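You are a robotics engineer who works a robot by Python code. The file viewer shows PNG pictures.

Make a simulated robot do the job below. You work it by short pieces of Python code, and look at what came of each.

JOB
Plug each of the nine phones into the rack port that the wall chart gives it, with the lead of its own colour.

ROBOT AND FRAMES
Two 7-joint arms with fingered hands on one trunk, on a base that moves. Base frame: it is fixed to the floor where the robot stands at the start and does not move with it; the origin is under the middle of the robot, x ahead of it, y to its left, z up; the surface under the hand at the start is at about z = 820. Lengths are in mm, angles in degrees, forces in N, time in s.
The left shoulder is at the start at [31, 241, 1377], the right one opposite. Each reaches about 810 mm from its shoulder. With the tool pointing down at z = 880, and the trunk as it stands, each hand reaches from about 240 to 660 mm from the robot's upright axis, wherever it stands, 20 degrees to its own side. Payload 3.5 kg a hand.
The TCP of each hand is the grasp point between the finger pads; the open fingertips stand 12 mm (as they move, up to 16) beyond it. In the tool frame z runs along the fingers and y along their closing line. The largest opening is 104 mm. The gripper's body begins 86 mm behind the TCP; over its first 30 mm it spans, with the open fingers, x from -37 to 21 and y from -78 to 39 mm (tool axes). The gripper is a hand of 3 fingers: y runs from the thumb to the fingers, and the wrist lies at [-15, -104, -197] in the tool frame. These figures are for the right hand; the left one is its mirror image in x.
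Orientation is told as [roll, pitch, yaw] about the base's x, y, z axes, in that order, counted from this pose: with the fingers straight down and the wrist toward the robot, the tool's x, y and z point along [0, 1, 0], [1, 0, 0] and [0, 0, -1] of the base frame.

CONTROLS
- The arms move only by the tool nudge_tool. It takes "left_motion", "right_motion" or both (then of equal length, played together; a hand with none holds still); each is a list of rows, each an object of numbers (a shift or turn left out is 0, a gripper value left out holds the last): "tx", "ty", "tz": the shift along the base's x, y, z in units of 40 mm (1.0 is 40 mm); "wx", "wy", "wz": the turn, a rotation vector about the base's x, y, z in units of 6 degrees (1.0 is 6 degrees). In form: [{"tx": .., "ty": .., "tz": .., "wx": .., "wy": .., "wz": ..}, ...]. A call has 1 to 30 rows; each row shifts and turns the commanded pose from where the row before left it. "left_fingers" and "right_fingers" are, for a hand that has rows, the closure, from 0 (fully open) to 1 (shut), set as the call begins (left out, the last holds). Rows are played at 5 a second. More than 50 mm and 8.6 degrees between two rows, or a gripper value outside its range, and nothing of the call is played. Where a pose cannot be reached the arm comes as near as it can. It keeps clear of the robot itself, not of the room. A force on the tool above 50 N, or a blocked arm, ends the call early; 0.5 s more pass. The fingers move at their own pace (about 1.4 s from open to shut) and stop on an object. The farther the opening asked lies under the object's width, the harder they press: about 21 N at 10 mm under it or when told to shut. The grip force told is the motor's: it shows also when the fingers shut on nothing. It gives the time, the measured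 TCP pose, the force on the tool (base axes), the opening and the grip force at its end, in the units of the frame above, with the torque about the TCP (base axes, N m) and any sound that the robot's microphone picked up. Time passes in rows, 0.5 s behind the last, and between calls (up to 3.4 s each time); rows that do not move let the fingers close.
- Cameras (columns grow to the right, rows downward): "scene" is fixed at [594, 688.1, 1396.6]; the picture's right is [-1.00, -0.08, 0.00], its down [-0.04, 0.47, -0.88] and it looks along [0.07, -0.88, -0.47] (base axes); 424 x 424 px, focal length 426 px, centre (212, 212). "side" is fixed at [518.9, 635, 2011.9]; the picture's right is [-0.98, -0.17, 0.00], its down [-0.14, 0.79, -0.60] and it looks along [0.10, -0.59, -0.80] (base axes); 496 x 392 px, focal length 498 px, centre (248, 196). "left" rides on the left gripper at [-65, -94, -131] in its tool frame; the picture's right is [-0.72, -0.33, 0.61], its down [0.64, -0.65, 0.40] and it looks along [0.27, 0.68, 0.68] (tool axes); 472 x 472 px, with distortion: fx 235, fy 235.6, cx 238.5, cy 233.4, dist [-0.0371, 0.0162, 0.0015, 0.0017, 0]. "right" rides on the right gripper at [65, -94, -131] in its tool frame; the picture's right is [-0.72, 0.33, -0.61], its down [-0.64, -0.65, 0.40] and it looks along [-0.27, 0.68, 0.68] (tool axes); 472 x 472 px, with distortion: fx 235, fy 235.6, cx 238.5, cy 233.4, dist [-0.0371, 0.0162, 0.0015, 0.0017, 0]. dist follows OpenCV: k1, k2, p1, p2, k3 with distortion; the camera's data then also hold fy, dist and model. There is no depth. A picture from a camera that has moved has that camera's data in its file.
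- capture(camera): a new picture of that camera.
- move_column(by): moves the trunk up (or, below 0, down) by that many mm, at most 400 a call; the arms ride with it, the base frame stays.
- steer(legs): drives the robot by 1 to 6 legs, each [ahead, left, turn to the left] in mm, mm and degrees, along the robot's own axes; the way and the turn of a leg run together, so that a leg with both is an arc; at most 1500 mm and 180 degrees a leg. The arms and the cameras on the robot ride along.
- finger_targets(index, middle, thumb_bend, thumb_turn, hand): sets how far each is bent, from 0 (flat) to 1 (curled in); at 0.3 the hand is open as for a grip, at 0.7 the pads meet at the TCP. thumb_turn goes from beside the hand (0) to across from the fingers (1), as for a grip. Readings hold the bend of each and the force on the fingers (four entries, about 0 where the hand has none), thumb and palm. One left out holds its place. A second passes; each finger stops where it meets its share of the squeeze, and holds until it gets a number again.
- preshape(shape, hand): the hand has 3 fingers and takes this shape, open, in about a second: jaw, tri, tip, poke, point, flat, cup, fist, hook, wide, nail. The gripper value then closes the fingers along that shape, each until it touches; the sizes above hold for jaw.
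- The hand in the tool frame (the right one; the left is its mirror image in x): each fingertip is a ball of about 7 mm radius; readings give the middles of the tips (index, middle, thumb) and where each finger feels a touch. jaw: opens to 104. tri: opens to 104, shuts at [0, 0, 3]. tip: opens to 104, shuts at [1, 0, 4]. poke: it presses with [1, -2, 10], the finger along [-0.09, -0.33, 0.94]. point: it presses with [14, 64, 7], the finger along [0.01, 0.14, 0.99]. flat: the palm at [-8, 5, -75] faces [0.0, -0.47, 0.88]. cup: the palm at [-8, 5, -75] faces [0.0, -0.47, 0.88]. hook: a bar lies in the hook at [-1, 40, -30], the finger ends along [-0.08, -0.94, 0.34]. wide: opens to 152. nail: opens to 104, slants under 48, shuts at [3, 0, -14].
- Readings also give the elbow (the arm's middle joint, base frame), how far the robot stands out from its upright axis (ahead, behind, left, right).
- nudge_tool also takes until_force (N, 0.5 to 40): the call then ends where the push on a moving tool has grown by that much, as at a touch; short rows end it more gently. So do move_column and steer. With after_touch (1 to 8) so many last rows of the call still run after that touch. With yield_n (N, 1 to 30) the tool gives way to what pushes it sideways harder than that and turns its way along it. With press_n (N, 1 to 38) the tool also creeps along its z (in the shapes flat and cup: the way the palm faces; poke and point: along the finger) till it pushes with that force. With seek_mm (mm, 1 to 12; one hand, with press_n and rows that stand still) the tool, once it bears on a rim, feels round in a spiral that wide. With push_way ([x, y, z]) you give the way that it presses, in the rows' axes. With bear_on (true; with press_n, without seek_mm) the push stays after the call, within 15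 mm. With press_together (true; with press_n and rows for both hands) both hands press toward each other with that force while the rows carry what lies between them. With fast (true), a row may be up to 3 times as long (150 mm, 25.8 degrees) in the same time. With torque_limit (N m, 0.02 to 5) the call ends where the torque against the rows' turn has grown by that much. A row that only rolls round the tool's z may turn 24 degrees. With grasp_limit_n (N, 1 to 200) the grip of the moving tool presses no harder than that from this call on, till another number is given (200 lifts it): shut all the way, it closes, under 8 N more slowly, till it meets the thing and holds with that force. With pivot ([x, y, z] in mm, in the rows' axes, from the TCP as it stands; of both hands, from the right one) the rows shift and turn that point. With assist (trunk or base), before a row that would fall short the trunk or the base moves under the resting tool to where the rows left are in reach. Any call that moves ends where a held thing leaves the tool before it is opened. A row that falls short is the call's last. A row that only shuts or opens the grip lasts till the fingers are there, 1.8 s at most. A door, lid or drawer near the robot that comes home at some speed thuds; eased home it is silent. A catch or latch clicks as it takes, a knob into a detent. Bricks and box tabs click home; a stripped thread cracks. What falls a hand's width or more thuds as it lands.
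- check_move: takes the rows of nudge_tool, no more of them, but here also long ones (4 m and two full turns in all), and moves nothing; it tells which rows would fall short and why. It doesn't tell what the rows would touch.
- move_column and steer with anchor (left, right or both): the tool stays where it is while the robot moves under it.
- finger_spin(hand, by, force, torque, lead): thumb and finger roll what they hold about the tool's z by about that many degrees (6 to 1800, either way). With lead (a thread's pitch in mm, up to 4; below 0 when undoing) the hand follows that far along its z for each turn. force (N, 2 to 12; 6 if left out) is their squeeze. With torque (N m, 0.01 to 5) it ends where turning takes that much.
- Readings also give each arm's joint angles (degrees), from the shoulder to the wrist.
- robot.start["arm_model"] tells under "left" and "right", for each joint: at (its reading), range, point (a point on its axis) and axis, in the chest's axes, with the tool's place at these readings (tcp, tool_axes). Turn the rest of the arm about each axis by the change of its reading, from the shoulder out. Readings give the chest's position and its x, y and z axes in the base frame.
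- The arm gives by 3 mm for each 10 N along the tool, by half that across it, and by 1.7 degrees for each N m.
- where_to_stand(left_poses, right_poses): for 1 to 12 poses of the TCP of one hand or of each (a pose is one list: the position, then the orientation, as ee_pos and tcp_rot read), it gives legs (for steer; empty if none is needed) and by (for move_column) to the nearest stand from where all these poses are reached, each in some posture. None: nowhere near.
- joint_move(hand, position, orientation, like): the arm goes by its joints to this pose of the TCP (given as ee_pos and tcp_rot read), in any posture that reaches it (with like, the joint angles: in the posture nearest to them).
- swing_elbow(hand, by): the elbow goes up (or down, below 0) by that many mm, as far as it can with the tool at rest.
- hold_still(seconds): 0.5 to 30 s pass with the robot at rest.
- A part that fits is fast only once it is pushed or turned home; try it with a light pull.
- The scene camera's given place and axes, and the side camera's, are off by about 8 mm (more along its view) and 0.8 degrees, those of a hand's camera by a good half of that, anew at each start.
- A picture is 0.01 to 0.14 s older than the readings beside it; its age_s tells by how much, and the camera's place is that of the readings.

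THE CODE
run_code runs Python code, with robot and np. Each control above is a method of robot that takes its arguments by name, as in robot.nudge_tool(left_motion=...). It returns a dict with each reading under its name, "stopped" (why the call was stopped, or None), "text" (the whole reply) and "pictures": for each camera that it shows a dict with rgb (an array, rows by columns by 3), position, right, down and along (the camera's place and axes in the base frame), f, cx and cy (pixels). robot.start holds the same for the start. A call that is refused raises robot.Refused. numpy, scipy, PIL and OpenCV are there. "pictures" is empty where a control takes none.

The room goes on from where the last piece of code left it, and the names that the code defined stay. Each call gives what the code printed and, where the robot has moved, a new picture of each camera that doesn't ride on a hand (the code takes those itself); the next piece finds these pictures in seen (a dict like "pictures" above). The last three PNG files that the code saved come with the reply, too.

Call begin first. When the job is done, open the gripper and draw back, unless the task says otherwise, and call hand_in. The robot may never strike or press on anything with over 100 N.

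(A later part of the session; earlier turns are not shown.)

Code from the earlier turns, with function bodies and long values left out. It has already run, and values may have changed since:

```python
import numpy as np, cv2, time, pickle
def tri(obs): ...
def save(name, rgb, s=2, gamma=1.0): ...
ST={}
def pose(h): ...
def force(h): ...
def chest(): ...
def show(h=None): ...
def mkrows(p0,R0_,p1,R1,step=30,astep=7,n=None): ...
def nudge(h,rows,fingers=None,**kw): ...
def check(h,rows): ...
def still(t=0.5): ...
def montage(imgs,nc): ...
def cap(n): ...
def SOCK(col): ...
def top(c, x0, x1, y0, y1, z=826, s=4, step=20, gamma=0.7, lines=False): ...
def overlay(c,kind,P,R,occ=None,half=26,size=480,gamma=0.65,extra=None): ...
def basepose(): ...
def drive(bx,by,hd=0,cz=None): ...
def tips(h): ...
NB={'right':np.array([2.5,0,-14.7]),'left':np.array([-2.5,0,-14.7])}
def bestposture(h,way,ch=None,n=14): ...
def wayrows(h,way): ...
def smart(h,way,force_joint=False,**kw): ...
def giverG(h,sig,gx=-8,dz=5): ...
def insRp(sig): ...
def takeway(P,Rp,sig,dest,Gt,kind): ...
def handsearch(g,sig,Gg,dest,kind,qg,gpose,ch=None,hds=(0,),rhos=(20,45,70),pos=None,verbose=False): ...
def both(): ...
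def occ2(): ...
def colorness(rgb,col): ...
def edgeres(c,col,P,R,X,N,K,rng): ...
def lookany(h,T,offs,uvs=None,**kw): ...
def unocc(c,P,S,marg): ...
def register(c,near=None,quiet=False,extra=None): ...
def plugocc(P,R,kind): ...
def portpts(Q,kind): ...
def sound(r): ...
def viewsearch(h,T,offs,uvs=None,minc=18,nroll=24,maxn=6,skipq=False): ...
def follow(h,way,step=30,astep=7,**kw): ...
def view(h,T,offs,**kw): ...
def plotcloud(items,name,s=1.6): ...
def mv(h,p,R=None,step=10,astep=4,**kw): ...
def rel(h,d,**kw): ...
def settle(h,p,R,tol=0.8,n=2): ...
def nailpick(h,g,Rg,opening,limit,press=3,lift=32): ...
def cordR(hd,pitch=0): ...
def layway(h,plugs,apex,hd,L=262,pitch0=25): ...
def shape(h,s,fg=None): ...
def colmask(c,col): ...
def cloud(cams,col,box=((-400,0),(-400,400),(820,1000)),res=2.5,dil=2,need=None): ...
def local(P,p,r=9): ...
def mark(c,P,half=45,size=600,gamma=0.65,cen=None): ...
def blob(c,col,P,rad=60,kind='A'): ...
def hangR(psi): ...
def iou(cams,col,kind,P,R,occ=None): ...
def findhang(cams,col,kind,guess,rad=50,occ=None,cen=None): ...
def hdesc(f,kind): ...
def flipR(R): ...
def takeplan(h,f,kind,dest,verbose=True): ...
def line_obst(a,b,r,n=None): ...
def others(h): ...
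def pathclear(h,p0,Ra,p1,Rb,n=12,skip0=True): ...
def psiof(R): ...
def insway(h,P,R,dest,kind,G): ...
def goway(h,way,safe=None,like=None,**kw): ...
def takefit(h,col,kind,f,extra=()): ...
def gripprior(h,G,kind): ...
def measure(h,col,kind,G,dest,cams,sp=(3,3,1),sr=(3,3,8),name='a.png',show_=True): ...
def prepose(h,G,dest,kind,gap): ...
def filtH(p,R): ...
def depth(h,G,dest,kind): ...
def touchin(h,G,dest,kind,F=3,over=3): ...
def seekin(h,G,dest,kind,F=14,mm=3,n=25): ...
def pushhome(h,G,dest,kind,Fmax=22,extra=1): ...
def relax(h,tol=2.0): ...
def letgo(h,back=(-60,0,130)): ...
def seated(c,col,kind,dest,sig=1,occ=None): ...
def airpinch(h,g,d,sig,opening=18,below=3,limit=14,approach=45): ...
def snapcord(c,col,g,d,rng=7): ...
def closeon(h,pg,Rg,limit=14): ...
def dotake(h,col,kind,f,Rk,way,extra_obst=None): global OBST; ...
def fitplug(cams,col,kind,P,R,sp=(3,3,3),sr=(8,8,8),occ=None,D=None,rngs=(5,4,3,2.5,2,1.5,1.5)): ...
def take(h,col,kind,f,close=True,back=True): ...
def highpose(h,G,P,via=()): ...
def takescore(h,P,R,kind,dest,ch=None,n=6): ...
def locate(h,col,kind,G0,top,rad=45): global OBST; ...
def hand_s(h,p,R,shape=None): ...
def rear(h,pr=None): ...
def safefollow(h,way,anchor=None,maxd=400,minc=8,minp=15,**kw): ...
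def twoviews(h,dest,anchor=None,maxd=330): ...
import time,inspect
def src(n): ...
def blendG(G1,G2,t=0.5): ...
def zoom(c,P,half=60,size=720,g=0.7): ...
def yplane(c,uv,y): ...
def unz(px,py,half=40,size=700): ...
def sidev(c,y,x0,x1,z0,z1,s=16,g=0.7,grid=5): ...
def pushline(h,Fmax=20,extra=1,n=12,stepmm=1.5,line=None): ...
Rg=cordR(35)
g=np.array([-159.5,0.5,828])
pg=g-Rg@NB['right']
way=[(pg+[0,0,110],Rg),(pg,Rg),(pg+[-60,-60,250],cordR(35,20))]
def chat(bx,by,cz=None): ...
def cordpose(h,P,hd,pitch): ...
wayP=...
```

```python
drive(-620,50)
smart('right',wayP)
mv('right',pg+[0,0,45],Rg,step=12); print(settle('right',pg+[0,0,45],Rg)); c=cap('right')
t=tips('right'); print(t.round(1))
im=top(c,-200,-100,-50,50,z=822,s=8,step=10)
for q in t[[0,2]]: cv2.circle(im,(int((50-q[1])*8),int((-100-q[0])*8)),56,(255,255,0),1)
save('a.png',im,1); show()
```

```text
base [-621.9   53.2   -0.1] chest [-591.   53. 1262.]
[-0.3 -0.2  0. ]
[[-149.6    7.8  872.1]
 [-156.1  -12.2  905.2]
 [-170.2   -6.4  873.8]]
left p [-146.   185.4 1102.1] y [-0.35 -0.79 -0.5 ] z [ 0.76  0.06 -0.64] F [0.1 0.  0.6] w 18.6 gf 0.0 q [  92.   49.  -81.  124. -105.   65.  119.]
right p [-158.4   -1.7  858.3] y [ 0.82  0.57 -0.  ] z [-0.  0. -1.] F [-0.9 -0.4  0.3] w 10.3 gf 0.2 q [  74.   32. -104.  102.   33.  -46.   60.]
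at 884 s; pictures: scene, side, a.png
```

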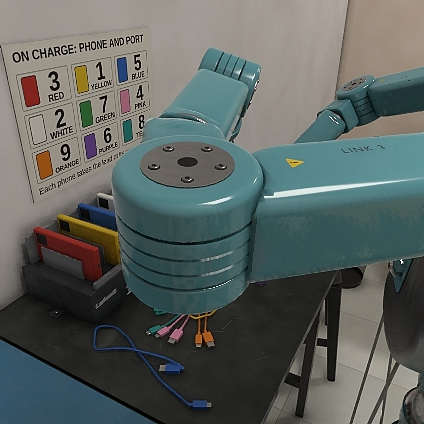

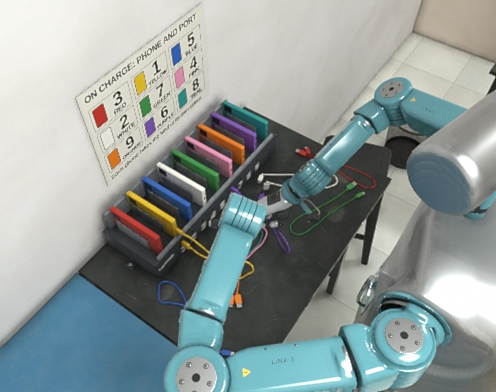

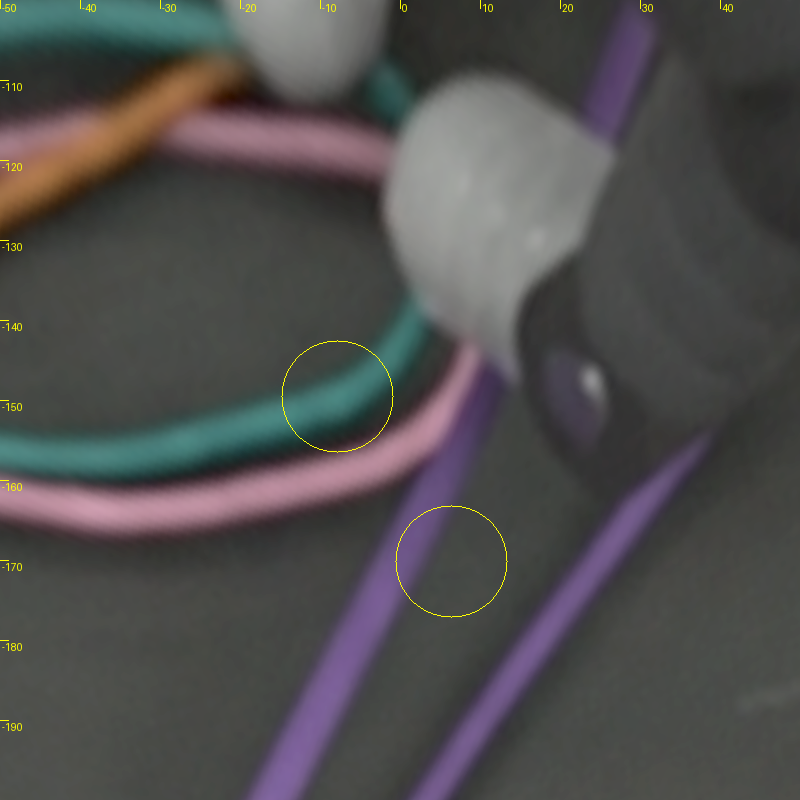

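```python
nudge('right',[{}]*2,fingers=1-25/103.5)
R2=cordR(65); tb=np.array(ST['right_fingertips'])[2]; print(ST['right_fingertips'])
tgt=np.array([-152.5,-6.5,831.]); p=tgt-R2@tb
mv('right',p+[0,0,42],R2,step=10); mv('right',p+[0,0,5],R2,step=6); print(settle('right',p+[0,0,5],R2),tips('right').round(1))
r=nudge('right',[{}]*9,press_n=2); print(tips('right').round(1),r.get('right_touch'),force('right').round(1))
p0,R0_=pose('right'); r=nudge('right',mkrows(p0,R0_,p0+[-11,-19,0],R0_,n=8),press_n=2); print(tips('right').round(1),r.get('right_touch'),force('right').round(1))
rel('right',[0,0,10],step=5); rel('right',[8,15,45],step=10); still(0.5)
c=cap('right'); save('a.png',top(c,-200,-80,-60,60,z=822,s=7,step=10),1)
```

```text
[[2.6, 19.2, -14.0], [-9.8, -4.3, -46.9], [1.5, -20.8, -15.1]]
[-0.4  0.4 -0.2] [[-137.1   30.7  834.6]
 [-135.5    4.3  867.6]
 [-152.7   -6.1  835.9]]
[[-136.6   30.6  829.9]
 [-135.2    4.1  862.8]
 [-152.3   -6.2  831. ]] None [-0.8 -1.   2.1]
[[-147.4   12.3  830. ]
 [-145.9  -14.3  862.8]
 [-163.2  -24.5  831.1]] None [1.  1.8 2.2]
at 896 s; pictures: scene, side, a.png
```

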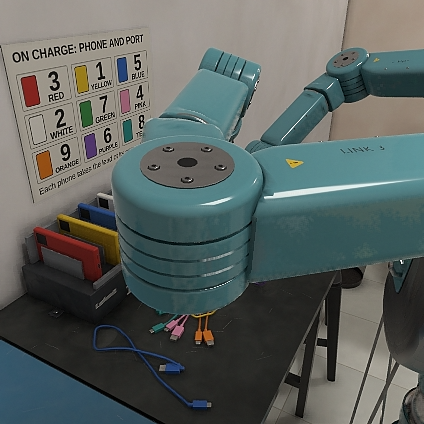

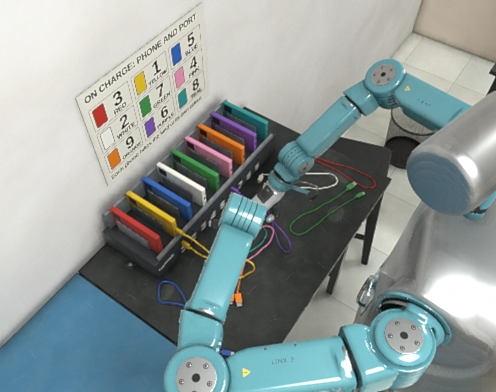

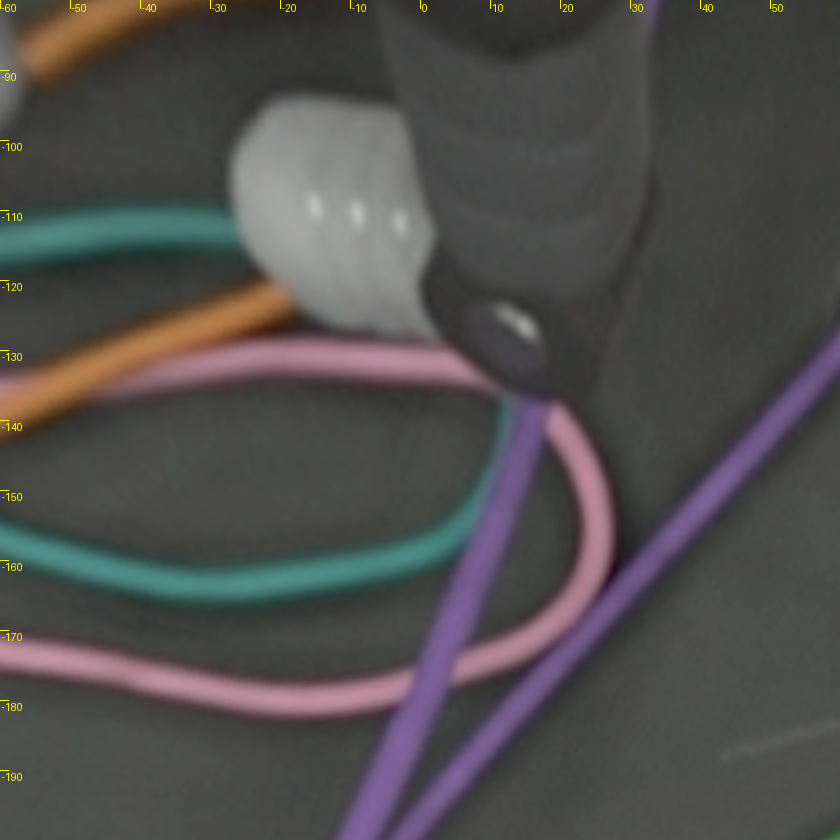

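```python
Rg=cordR(10)
nailpick('right',[-179.3,8,0],Rg,9,14,lift=20)
still(0.4); c=cap('right'); save('a.png',zoom(c,tips('right')[[0,2]].mean(0),110,800),1)
```

```text
down: err [-0.3  0.2  0.2] tip z [827.8 830. ] F [-0.1 -2.   2.7] touch None 
 shut: w 0.0 gf 13.8 tip z [828.  829.2] touch [[7.6, 7.6, -6.2], None, None] 
 up: w 0.0 gf 14.4 touch None
Traceback (most recent call last):
  File "code120", line 3, in <module>
    still(0.4); c=cap('right'); save('a.png',zoom(c,tips('right')[[0,2]].mean(0),110,800),1)
    ~~~~~^^^^^
  File "code9", line 2, in still
    def still(t=0.5): return upd(robot.hold_still(seconds=t))
                                 ~~~~~~~~~~~~~~~~^^^^^^^^^^^
Refused: 0.4 is not a number from 0.5 to 30
at 908 s; pictures: scene, side
```

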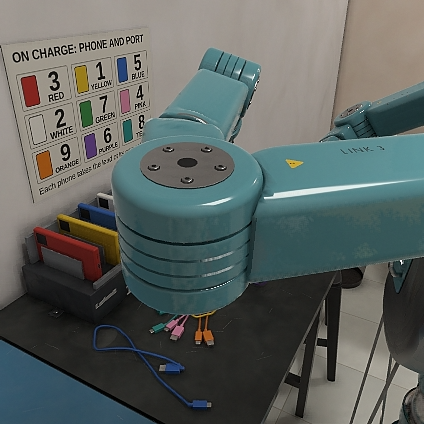

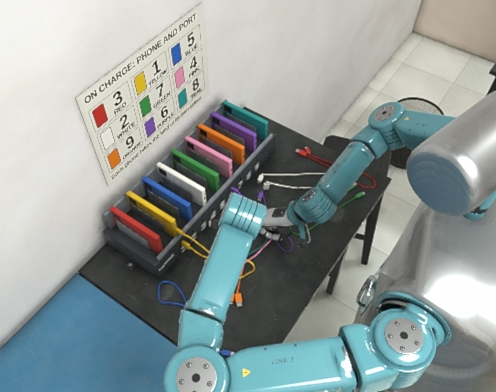

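```python
c=cap('right'); cl=cap('left'); t=tips('right')[[0,2]].mean(0); print(t,ST['right_fingertips'])
save('a.png',np.hstack([zoom(c,t,110,700),zoom(cl,t,90,700)]),1)
```

```text
[-181.13    8.59  845.98] [[5.1, 4.4, -13.6], [-8.9, -2.7, -58.6], [3.0, -7.9, -14.8]]
at 908 s; pictures: a.png
```

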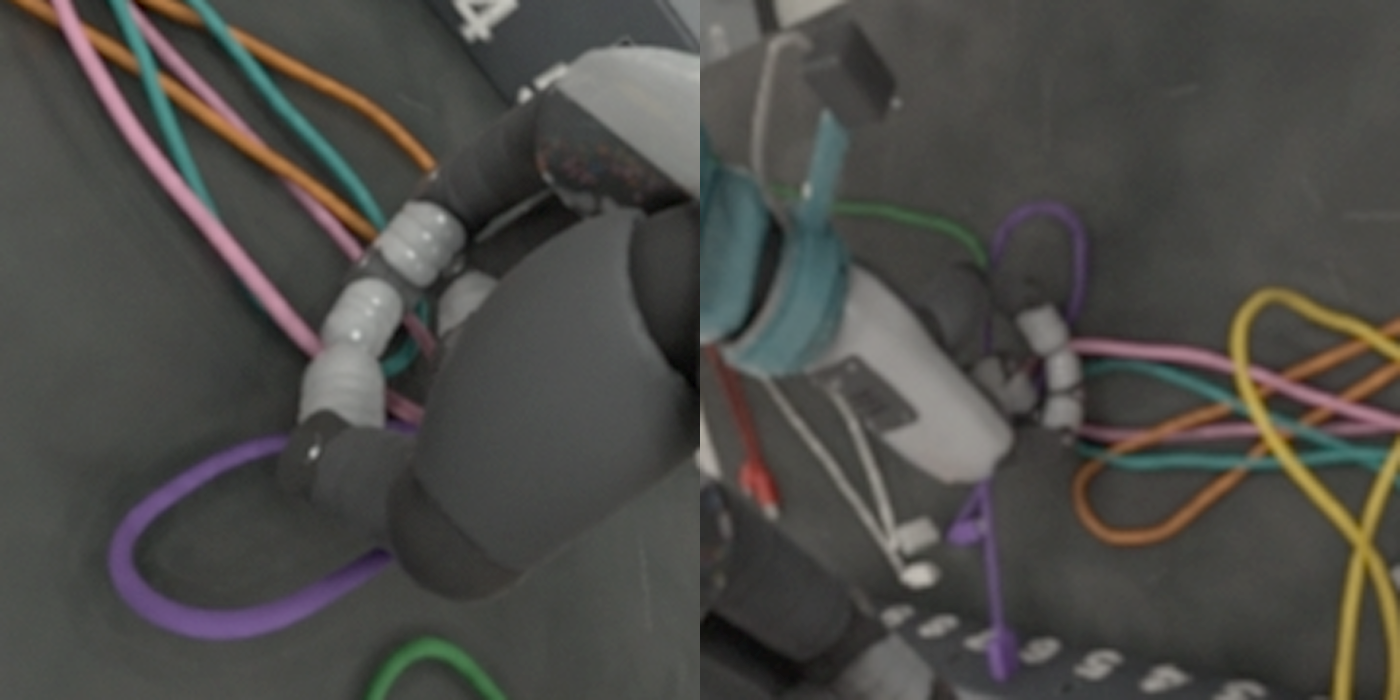

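```python
w=[cordpose('right',[-183,28,855],10,0),cordpose('right',[-185,30,900],15,0),cordpose('right',[-195,-70,915],30,5)]
print(check('right',wayrows('right',w))['text'][:80])
r=follow('right',w,step=7,astep=3,until_force=5); print(r['stopped'])
still(0.5); cl=cap('left'); c=cap('right')
save('a.png',np.hstack([cl['rgb'],c['rgb']]),2)
```

```text
every row is in reach
right fingertips at the last pose, as now bent (base frame
None
at 916 s; pictures: scene, side, a.png
```

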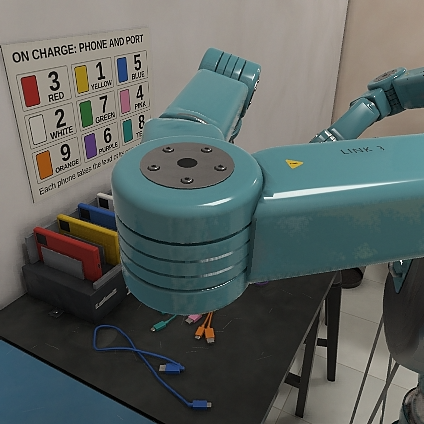

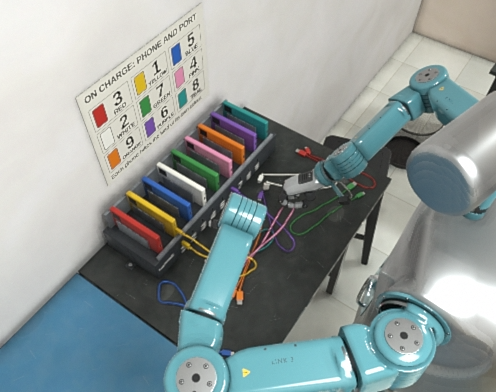

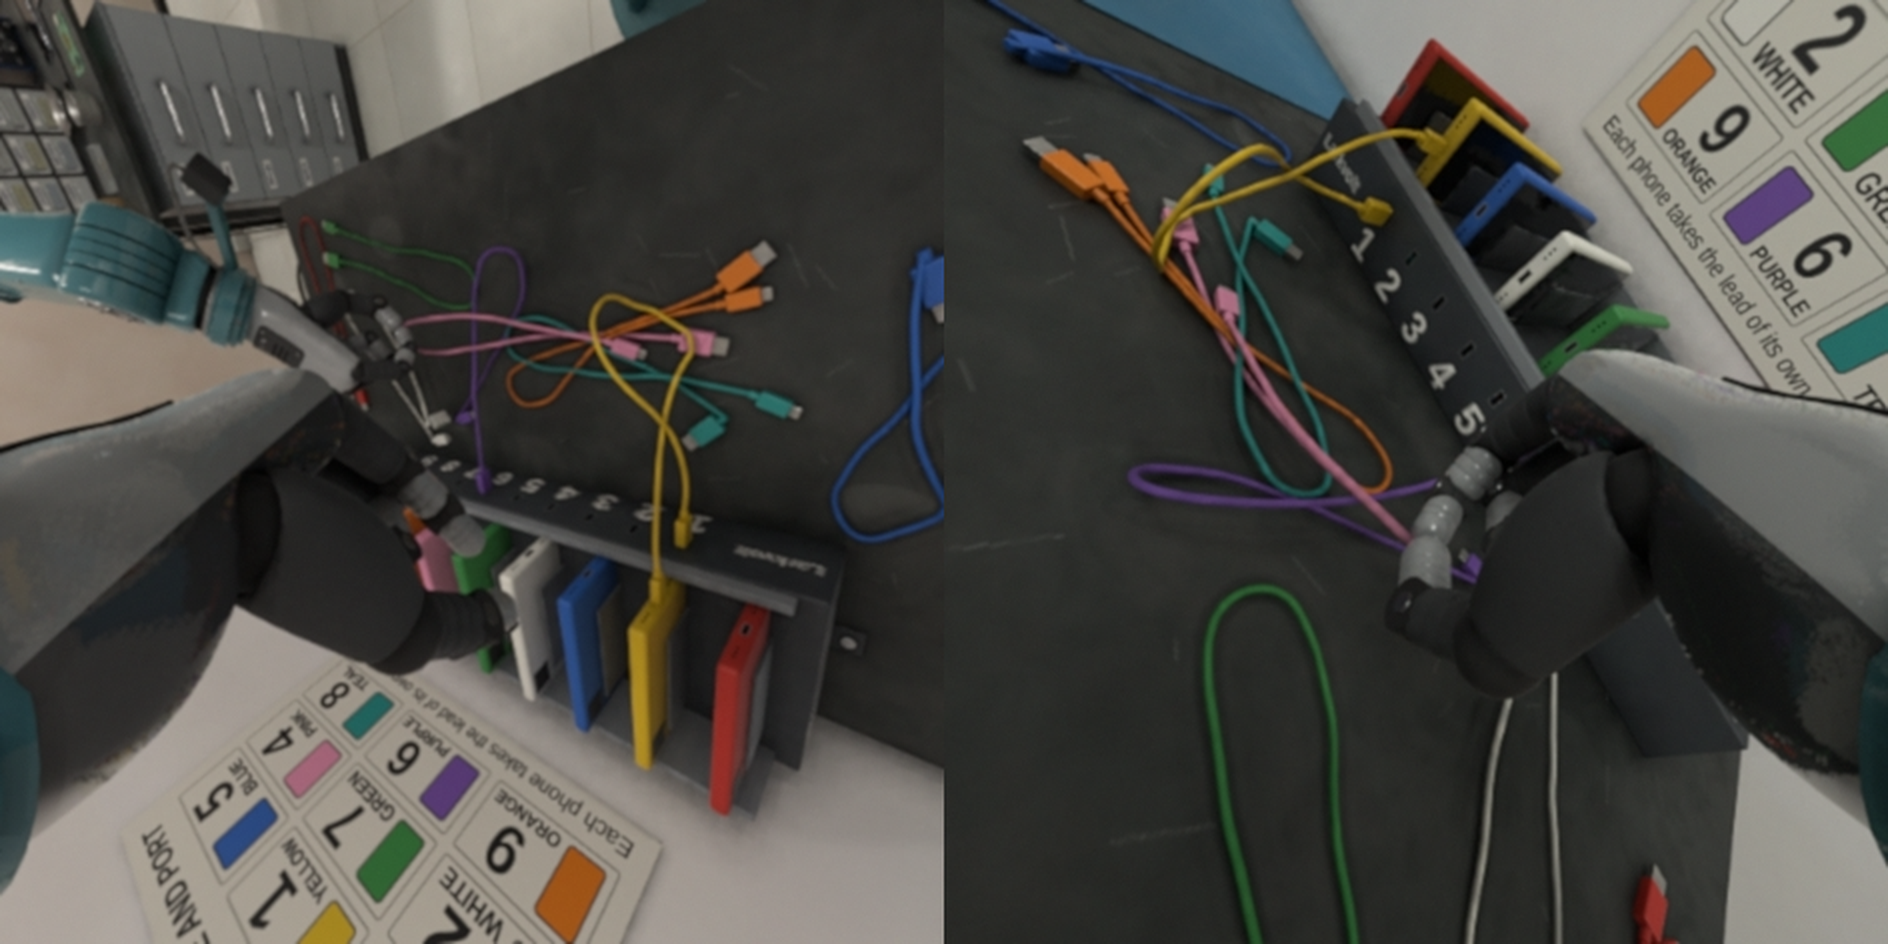

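```python
w=[cordpose('right',[-195,-75,980],35,12),cordpose('right',[-190,-30,1060],40,25)]
print(check('right',wayrows('right',w))['text'][:30])
r=follow('right',w,step=7,astep=3,until_force=5); print(r['stopped'])
still(0.5); cl=cap('left'); c=cap('right')
save('a.png',np.hstack([cl['rgb'],c['rgb']]),2)
```

```text
every row is in reach
right fi
None
at 923 s; pictures: scene, side, a.png
```

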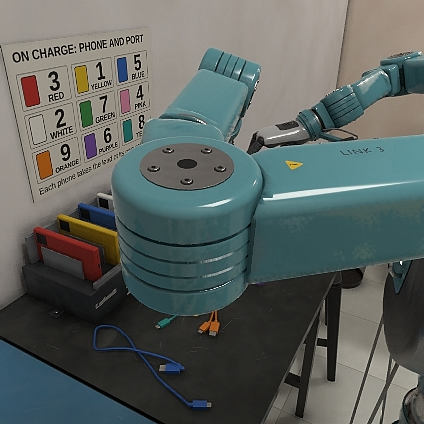

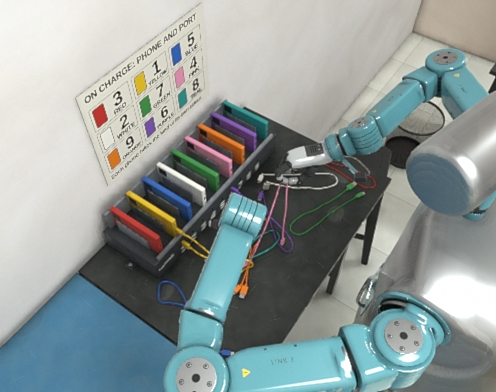

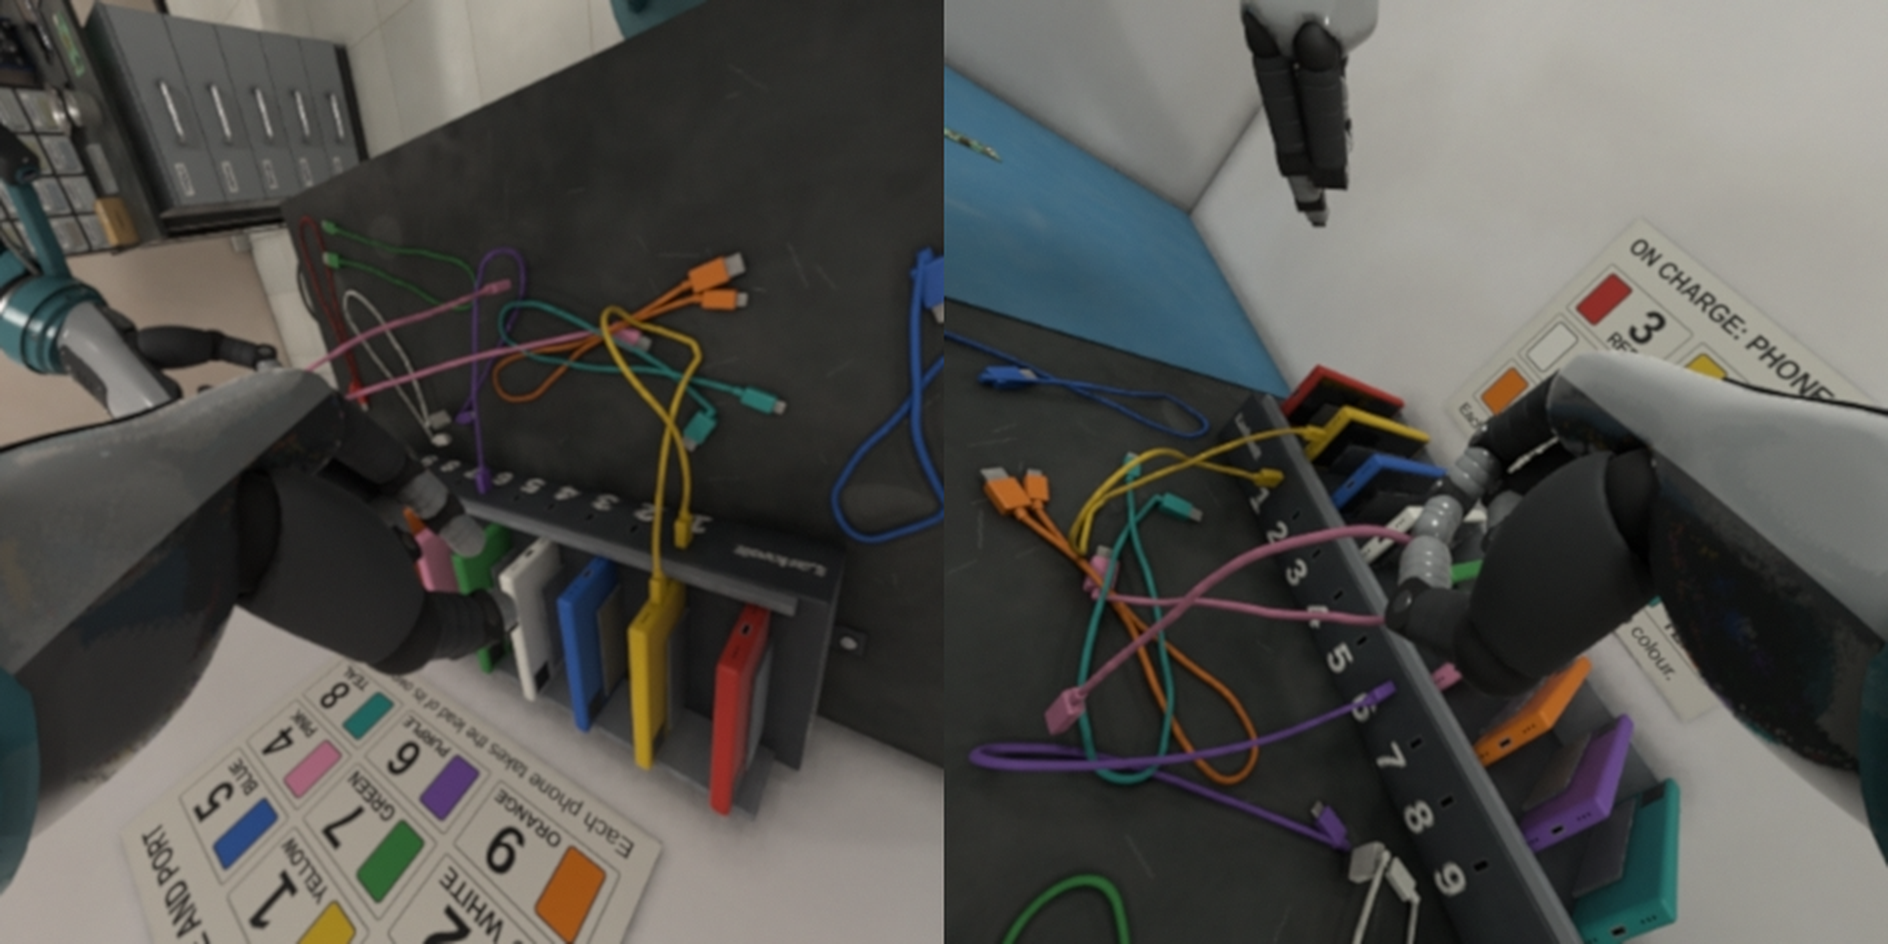

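```python
w=[cordpose('right',[-190,-60,1085],42,28),cordpose('right',[-190,-60,1140],45,32)]
print(check('right',wayrows('right',w))['text'][:30])
r=follow('right',w,step=6,astep=3,until_force=5); print(r['stopped'])
still(0.5); cl=cap('left'); c=cap('right')
save('a.png',np.hstack([zoom(cl,[-150,70,840],110,800),zoom(c,[-150,70,840],110,800)]),1)
```

```text
every row is in reach
right fi
None
at 928 s; pictures: scene, side, a.png
```

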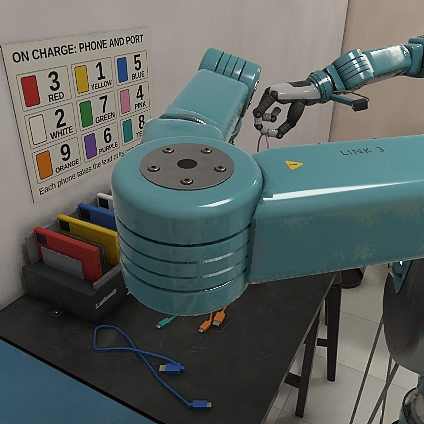

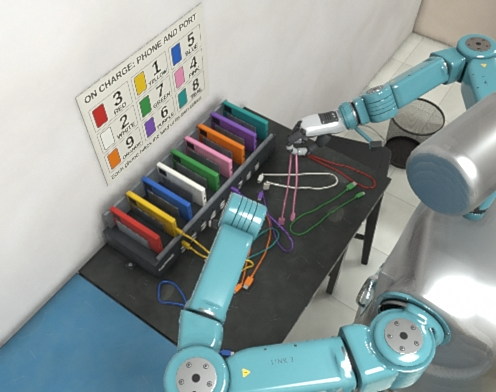

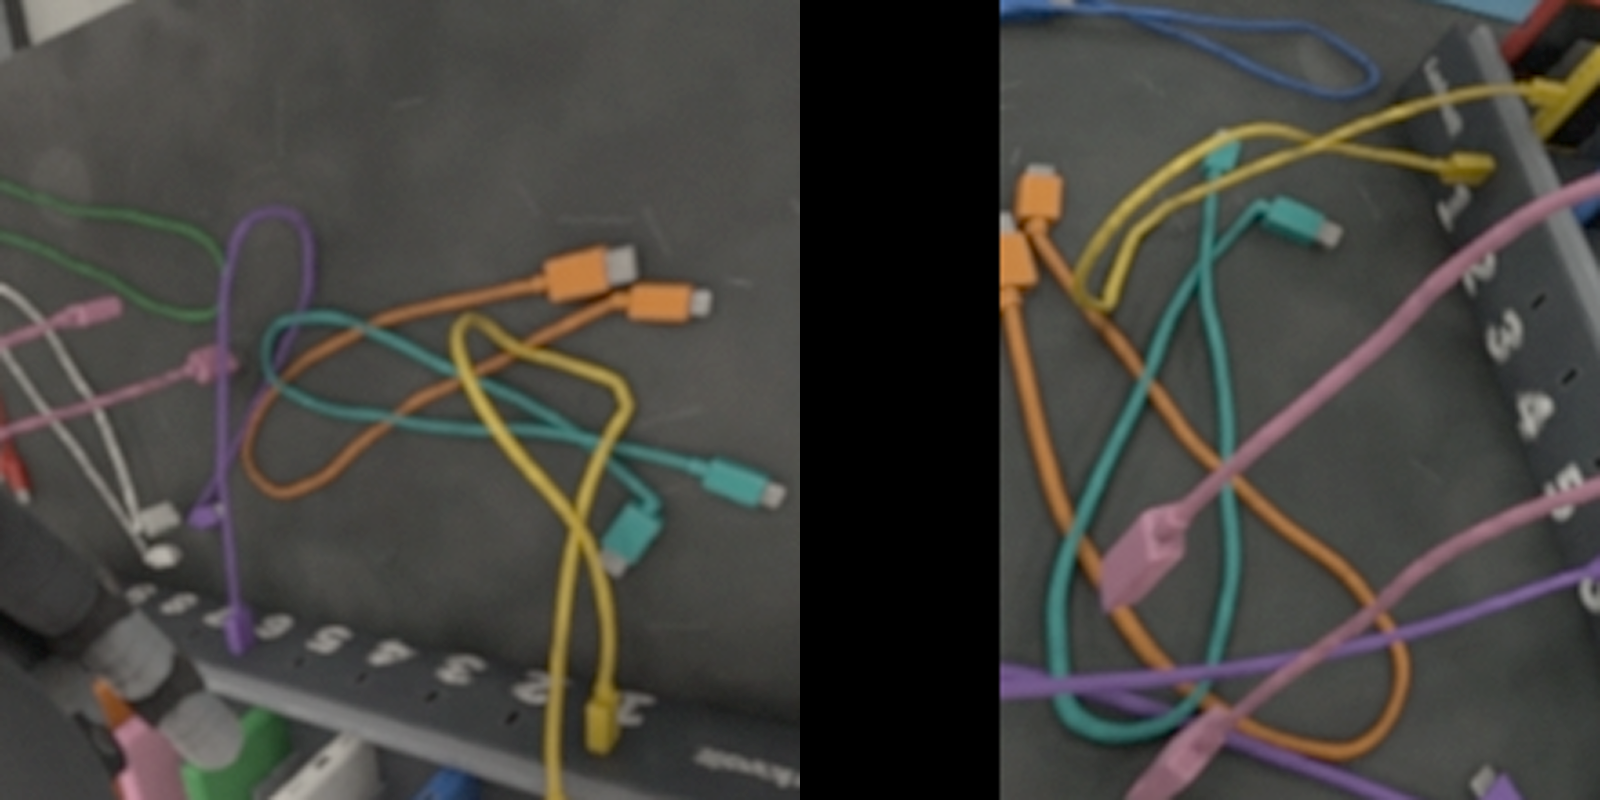

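```python
w=[cordpose('right',[-190,-100,1220],48,38),cordpose('right',[-170,-190,1270],40,40)]
print(check('right',wayrows('right',w))['text'][:30])
r=follow('right',w,step=10,astep=3)
OBST=line_obst(np.array([-175,-185,990.]),np.array([-175,-185,1270.]),25)
cL=view('left',np.array([-170,50,825.]),[(0,40,300),(-40,60,300),(-60,80,320),(0,100,330)])
save('a.png',top(cL,-360,-20,-110,260,z=822,s=2.8),1); show()
```

```text
every row is in reach
right fi
left p [ -72.6    5.2 1009.9] y [-0.33 -0.78 -0.53] z [ 0.65  0.21 -0.73] F [-0.5 -0.3 -0.8] w 18.6 gf 0.1 q [  87.    5.  -88.   76. -111.   67.  123.]
right p [-161.6 -185.9 1259. ] y [0.58 0.49 0.65] z [ 0.49  0.42 -0.76] F [ 0.6  0.7 -0.3] w 0.0 gf 14.2 q [111.  88. -89. 128.  98. -26.   3.]
at 938 s; pictures: scene, side, a.png
```

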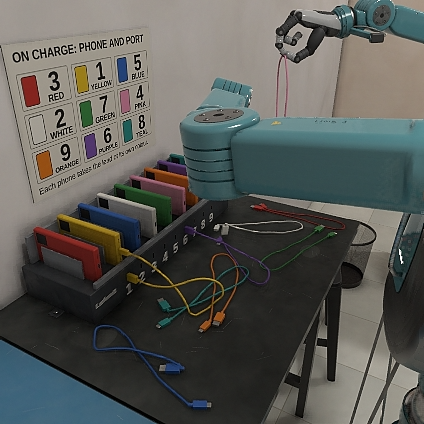

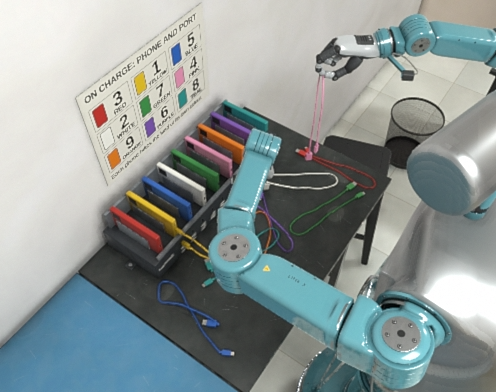

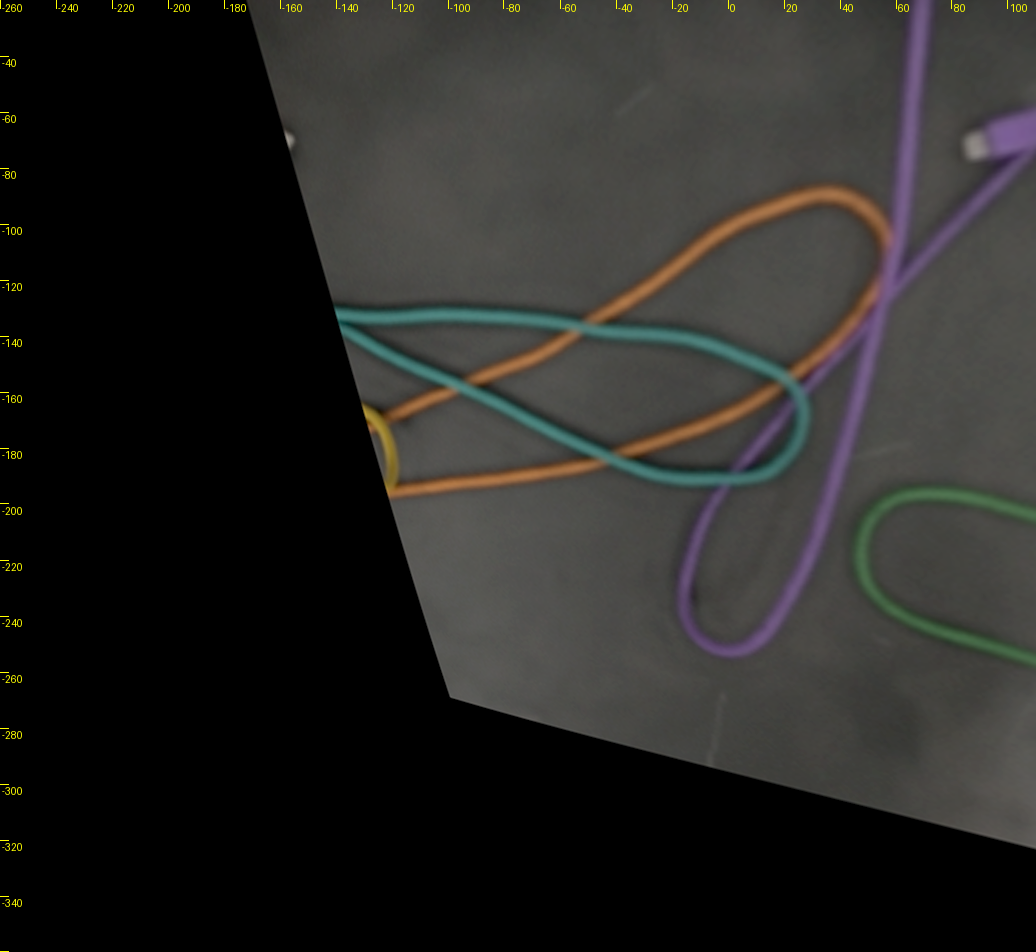

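```python
OBST=np.zeros((0,4))
rel('left',[-20,150,30],step=25); rel('left',[-40,110,20],step=25)
w=[cordpose('right',[-180,-50,1275],50,40),cordpose('right',[-190,70,1275],55,40)]
print(check('right',wayrows('right',w))['text'][:30])
r=follow('right',w,step=10,astep=3); still(2.0)
top_=tips('right')[[0,2]].mean(0); print(top_)
OBST=line_obst(top_-[0,0,310],top_,30)
c1=view('left',top_-[0,0,245],[(30,190,40),(0,200,60),(50,200,80),(-30,210,80)])
save('a.png',c1['rgb'],2); show()
```

```text
every row is in reach
right fi
[-191.69   70.41 1273.68]
left p [ -68.4  119.7 1040.4] y [-0.3  -0.91  0.29] z [ 0.54 -0.42 -0.73] F [-0.2 -0.2  0.7] w 18.6 gf 0.0 q [ 67.  41. -67.  90. -66.  40.  88.]
right p [-182.5   76.6 1263.9] y [0.44 0.63 0.64] z [ 0.37  0.52 -0.77] F [ 0.2 -0.6  0.3] w 0.0 gf 13.8 q [108.  44. -85. 128.  47. -36.  61.]
at 953 s; pictures: scene, side, a.png
```

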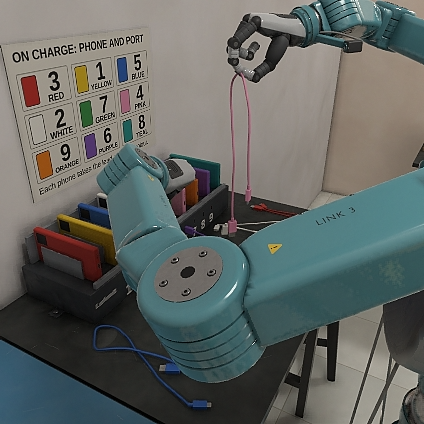

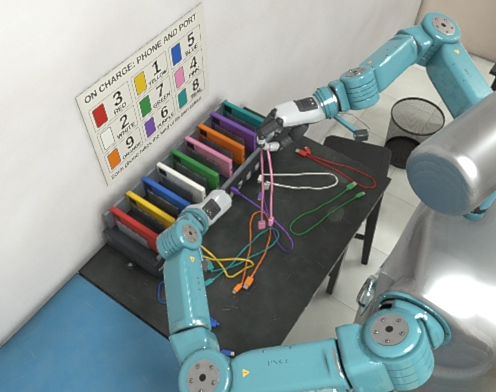

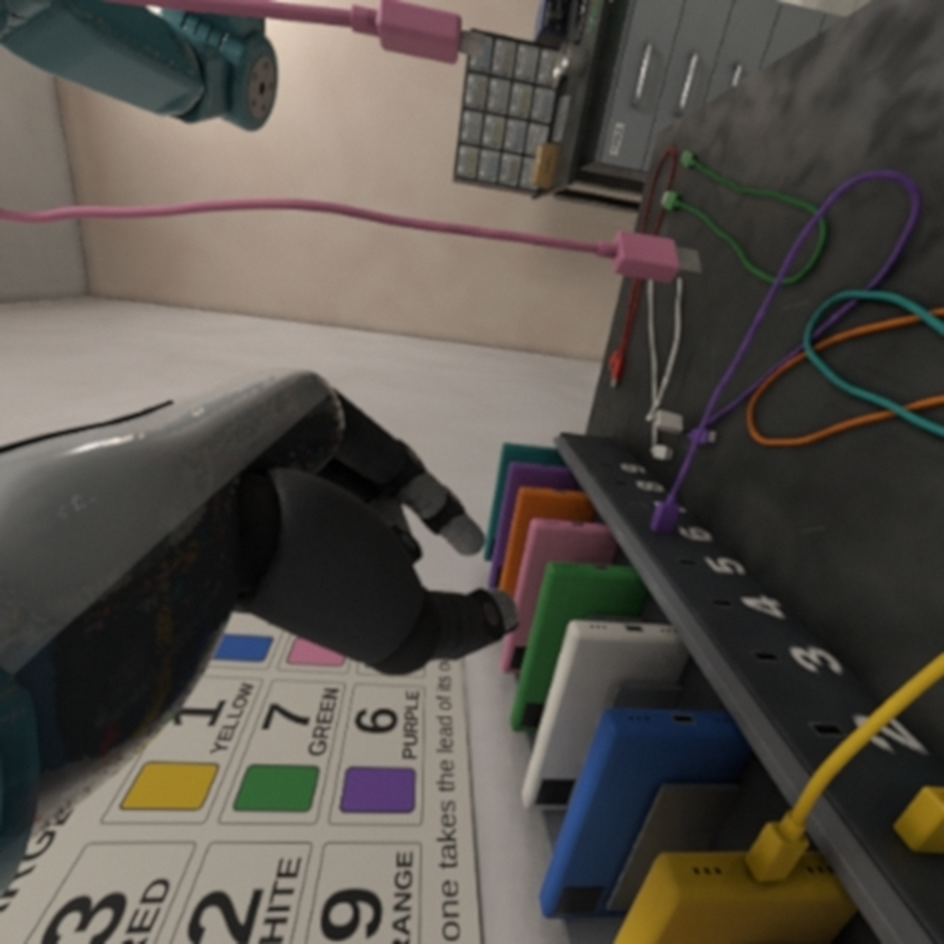

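```python
cs=cap('scene')
PA,e=tri([(c1,np.array([645,256])/2),(cs,np.array([232.5,227]))]); PC,e2=tri([(c1,np.array([420,31])/2),(cs,np.array([247.5,196.5]))]); print(PA,e,PC,e2)
import dis
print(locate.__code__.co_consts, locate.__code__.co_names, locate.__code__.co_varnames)
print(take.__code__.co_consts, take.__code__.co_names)
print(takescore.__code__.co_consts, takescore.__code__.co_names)
```

```text
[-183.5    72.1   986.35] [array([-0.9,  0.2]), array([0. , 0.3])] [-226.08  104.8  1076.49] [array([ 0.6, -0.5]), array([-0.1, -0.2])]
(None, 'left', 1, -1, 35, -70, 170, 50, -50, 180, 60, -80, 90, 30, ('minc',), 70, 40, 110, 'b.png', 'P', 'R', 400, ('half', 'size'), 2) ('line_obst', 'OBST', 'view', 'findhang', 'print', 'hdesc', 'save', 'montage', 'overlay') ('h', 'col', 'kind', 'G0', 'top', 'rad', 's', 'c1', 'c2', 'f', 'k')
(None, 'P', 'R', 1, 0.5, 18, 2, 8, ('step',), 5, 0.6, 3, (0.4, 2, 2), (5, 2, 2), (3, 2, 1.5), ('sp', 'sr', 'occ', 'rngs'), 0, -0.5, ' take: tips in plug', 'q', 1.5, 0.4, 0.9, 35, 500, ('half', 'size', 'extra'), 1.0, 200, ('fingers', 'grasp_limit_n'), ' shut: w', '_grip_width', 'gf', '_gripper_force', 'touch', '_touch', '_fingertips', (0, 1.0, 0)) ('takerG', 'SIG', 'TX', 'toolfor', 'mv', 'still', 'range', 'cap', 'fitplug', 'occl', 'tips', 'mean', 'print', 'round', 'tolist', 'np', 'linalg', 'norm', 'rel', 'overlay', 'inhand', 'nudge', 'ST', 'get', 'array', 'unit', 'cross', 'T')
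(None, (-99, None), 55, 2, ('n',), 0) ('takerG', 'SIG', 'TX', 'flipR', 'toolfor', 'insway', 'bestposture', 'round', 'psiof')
at 953 s; pictures: none, as the robot has not moved
```

```python
obA=np.vstack([line_obst(PA-[0,0,25],top_,12),line_obst(PC-[0,0,25],top_,12)])
def locate2(h,col,kind,G0,obst,rad=30):
    global OBST
    s=1 if h=='left' else -1; OBST=obst; G0=np.array(G0,float)
    c1=view(h,G0,[(-70,170*s,50),(-50,180*s,60),(-80,180*s,90),(-20,190*s,60)],minc=20)
    c2=view(h,G0,[(70,170*s,40),(60,170*s,110),(90,150*s,60),(40,190*s,120)],minc=20)
    cams=[c for c in (c1,c2) if c is not None]
    f=findhang(cams,col,kind,G0,rad=rad); print(' ',hdesc(f,kind))
    save('b.png',montage([overlay(k,kind,f['P'],f['R'],None,half=30,size=400) for k in cams],2),1); return f
f=locate2('left','pink','C',PC,obA,rad=25)
sc,Rk,way,qs=takeplan('left',f,'C',SOCK('pink')); print(sc)
```

```text
cen [-226.8  105.3 1076.9] X [ 0.01 -0.04 -1.  ] psi 4 q 0.71 sd [0.3 0.4 0.2 2.5 0.6 1.5]
  option psi 4 score -99 pair -99 None
  option psi -176 score -99 pair -99 None
-114
at 957 s; pictures: scene, side, b.png
```

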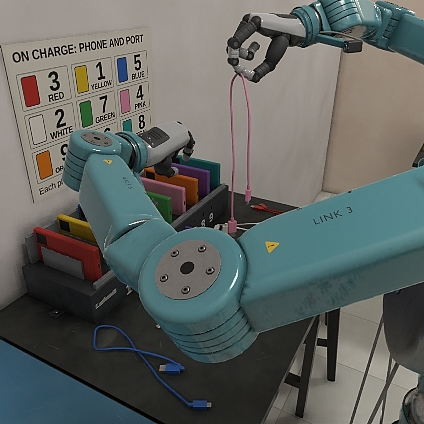

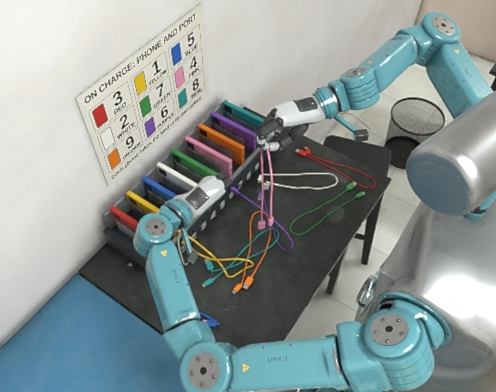

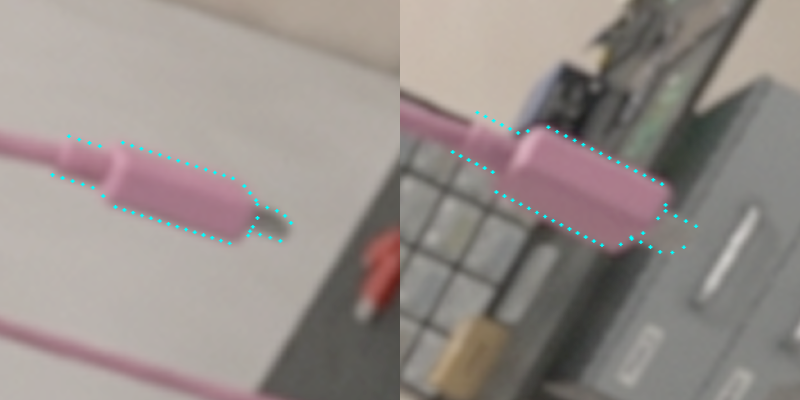

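```python
for d in ([0,0,0],[50,0,-40],[50,-60,-40],[80,-60,-40],[80,-120,-40],[30,-120,-40]):
    print(d,takescore('left',f['P']+d,f['R'],'C',SOCK('pink')),takescore('left',f['P']+d,f['R'],'C',SOCK('white')))
```

```text
[0, 0, 0] (-99, None) (-99, None)
[50, 0, -40] (np.float64(9.87942972795534), 4) (np.float64(9.882751833054357), 4)
[50, -60, -40] (np.float64(11.941959586849435), 4) (np.float64(11.944413621928959), 4)
[80, -60, -40] (np.float64(18.60381412159721), 4) (np.float64(18.607618755642093), 4)
[80, -120, -40] (np.float64(23.11869565730001), 4) (np.float64(23.118089299875095), 4)
[30, -120, -40] (np.float64(12.618519571825033), 4) (np.float64(12.62051428360968), 4)
at 957 s; pictures: none, as the robot has not moved
```

```python
print(pose('left')[0])
rel('left',[-10,120,10],step=20)
OBST=np.zeros((0,4))
D=np.array([65,-55,-40.]); rel('right',D,step=8); still(2.0)
top_=tips('right')[[0,2]].mean(0); PA=PA+D; PC=f['P']+[0,0,11]+D
obA=np.vstack([line_obst(PA-[0,0,25],top_,12),line_obst(PC-[0,0,25],top_,12)])
f=locate2('left','pink','C',PC,obA,rad=25)
sc,Rk,way,qs=takeplan('left',f,'C',SOCK('pink')); print(sc)
```

```text
[ -95.94  112.2  1112.1 ]
  cen [-161.9   48.  1036. ] X [-0.    0.01 -1.  ] psi 9 q 0.70 sd [0.3 0.4 0.2 2.7 0.7 1.5]
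  option psi 9 score 14 pair 109 [ 49.  27. -55. 125.  24. -79.  93.]
  option psi -171 score -99 pair -99 None
13.654939489541846
at 969 s; pictures: scene, side, b.png
```

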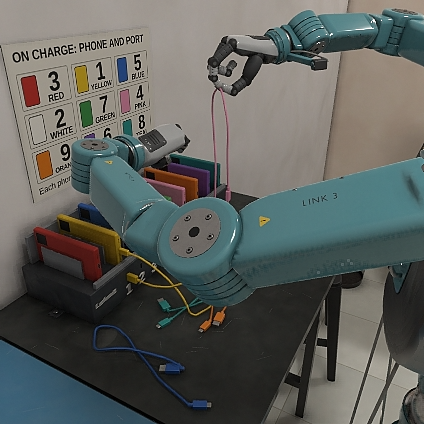

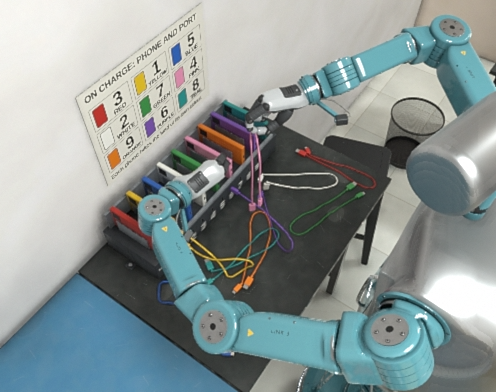

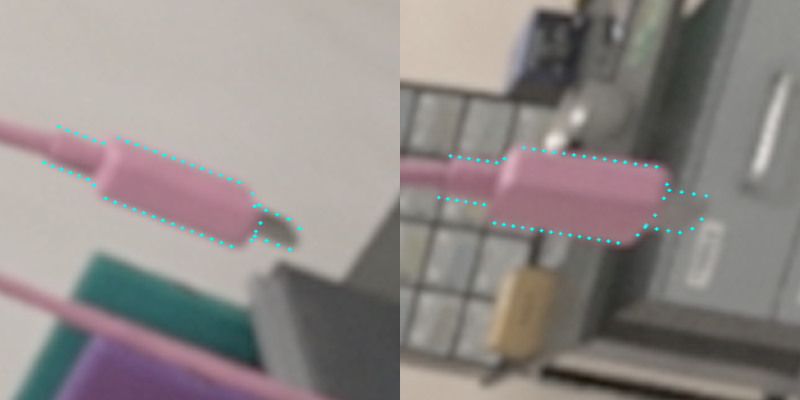

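```python
GC=dotake('left','pink','C',f,Rk,way,extra_obst=line_obst(PA-[0,0,25],top_,8)); print(GC); show()
```

```text
refit cen [-163.6   50.1 1035.7] X [ 0.   -0.01 -1.  ] psi 6 q 0.49 sd [1.1 0.7 0.7 5.2 1.8 1.5] moved [-1.6  1.8 -0.3]
 take: tips in plug [[-16.5, 0.3, 16.6], [-17.4, 1.6, -21.1]] q 0.3
 shut: w 2.2 gf 21.5 touch [[-0.6, 2.5, 4.0], None, [-0.7, -5.6, 3.4]] [[-1.6, 5.9, 4.0], [8.0, -2.1, -58.4], [0.0, -9.6, 2.0]]
(array([ 9.32, -1.85, 14.81]), array([[ 0.64,  0.77,  0.  ],
       [ 0.  ,  0.  ,  1.  ],
       [ 0.77, -0.64,  0.  ]]))
left p [-164.7   51.8 1043.8] y [ 0.99  0.11 -0.  ] z [ 0.07 -0.64 -0.76] F [0.1 0.6 0.6] w 2.2 gf 21.5 q [ 103.   33. -116.  124.   25.  -50.  143.]
right p [-118.1   22.8 1224.1] y [0.44 0.63 0.64] z [ 0.37  0.52 -0.77] F [-0.1 -0.2 -1.5] w 0.0 gf 14.2 q [106.  50. -94. 118.  56. -18.  43.]
at 983 s; pictures: scene, side, a.png
```

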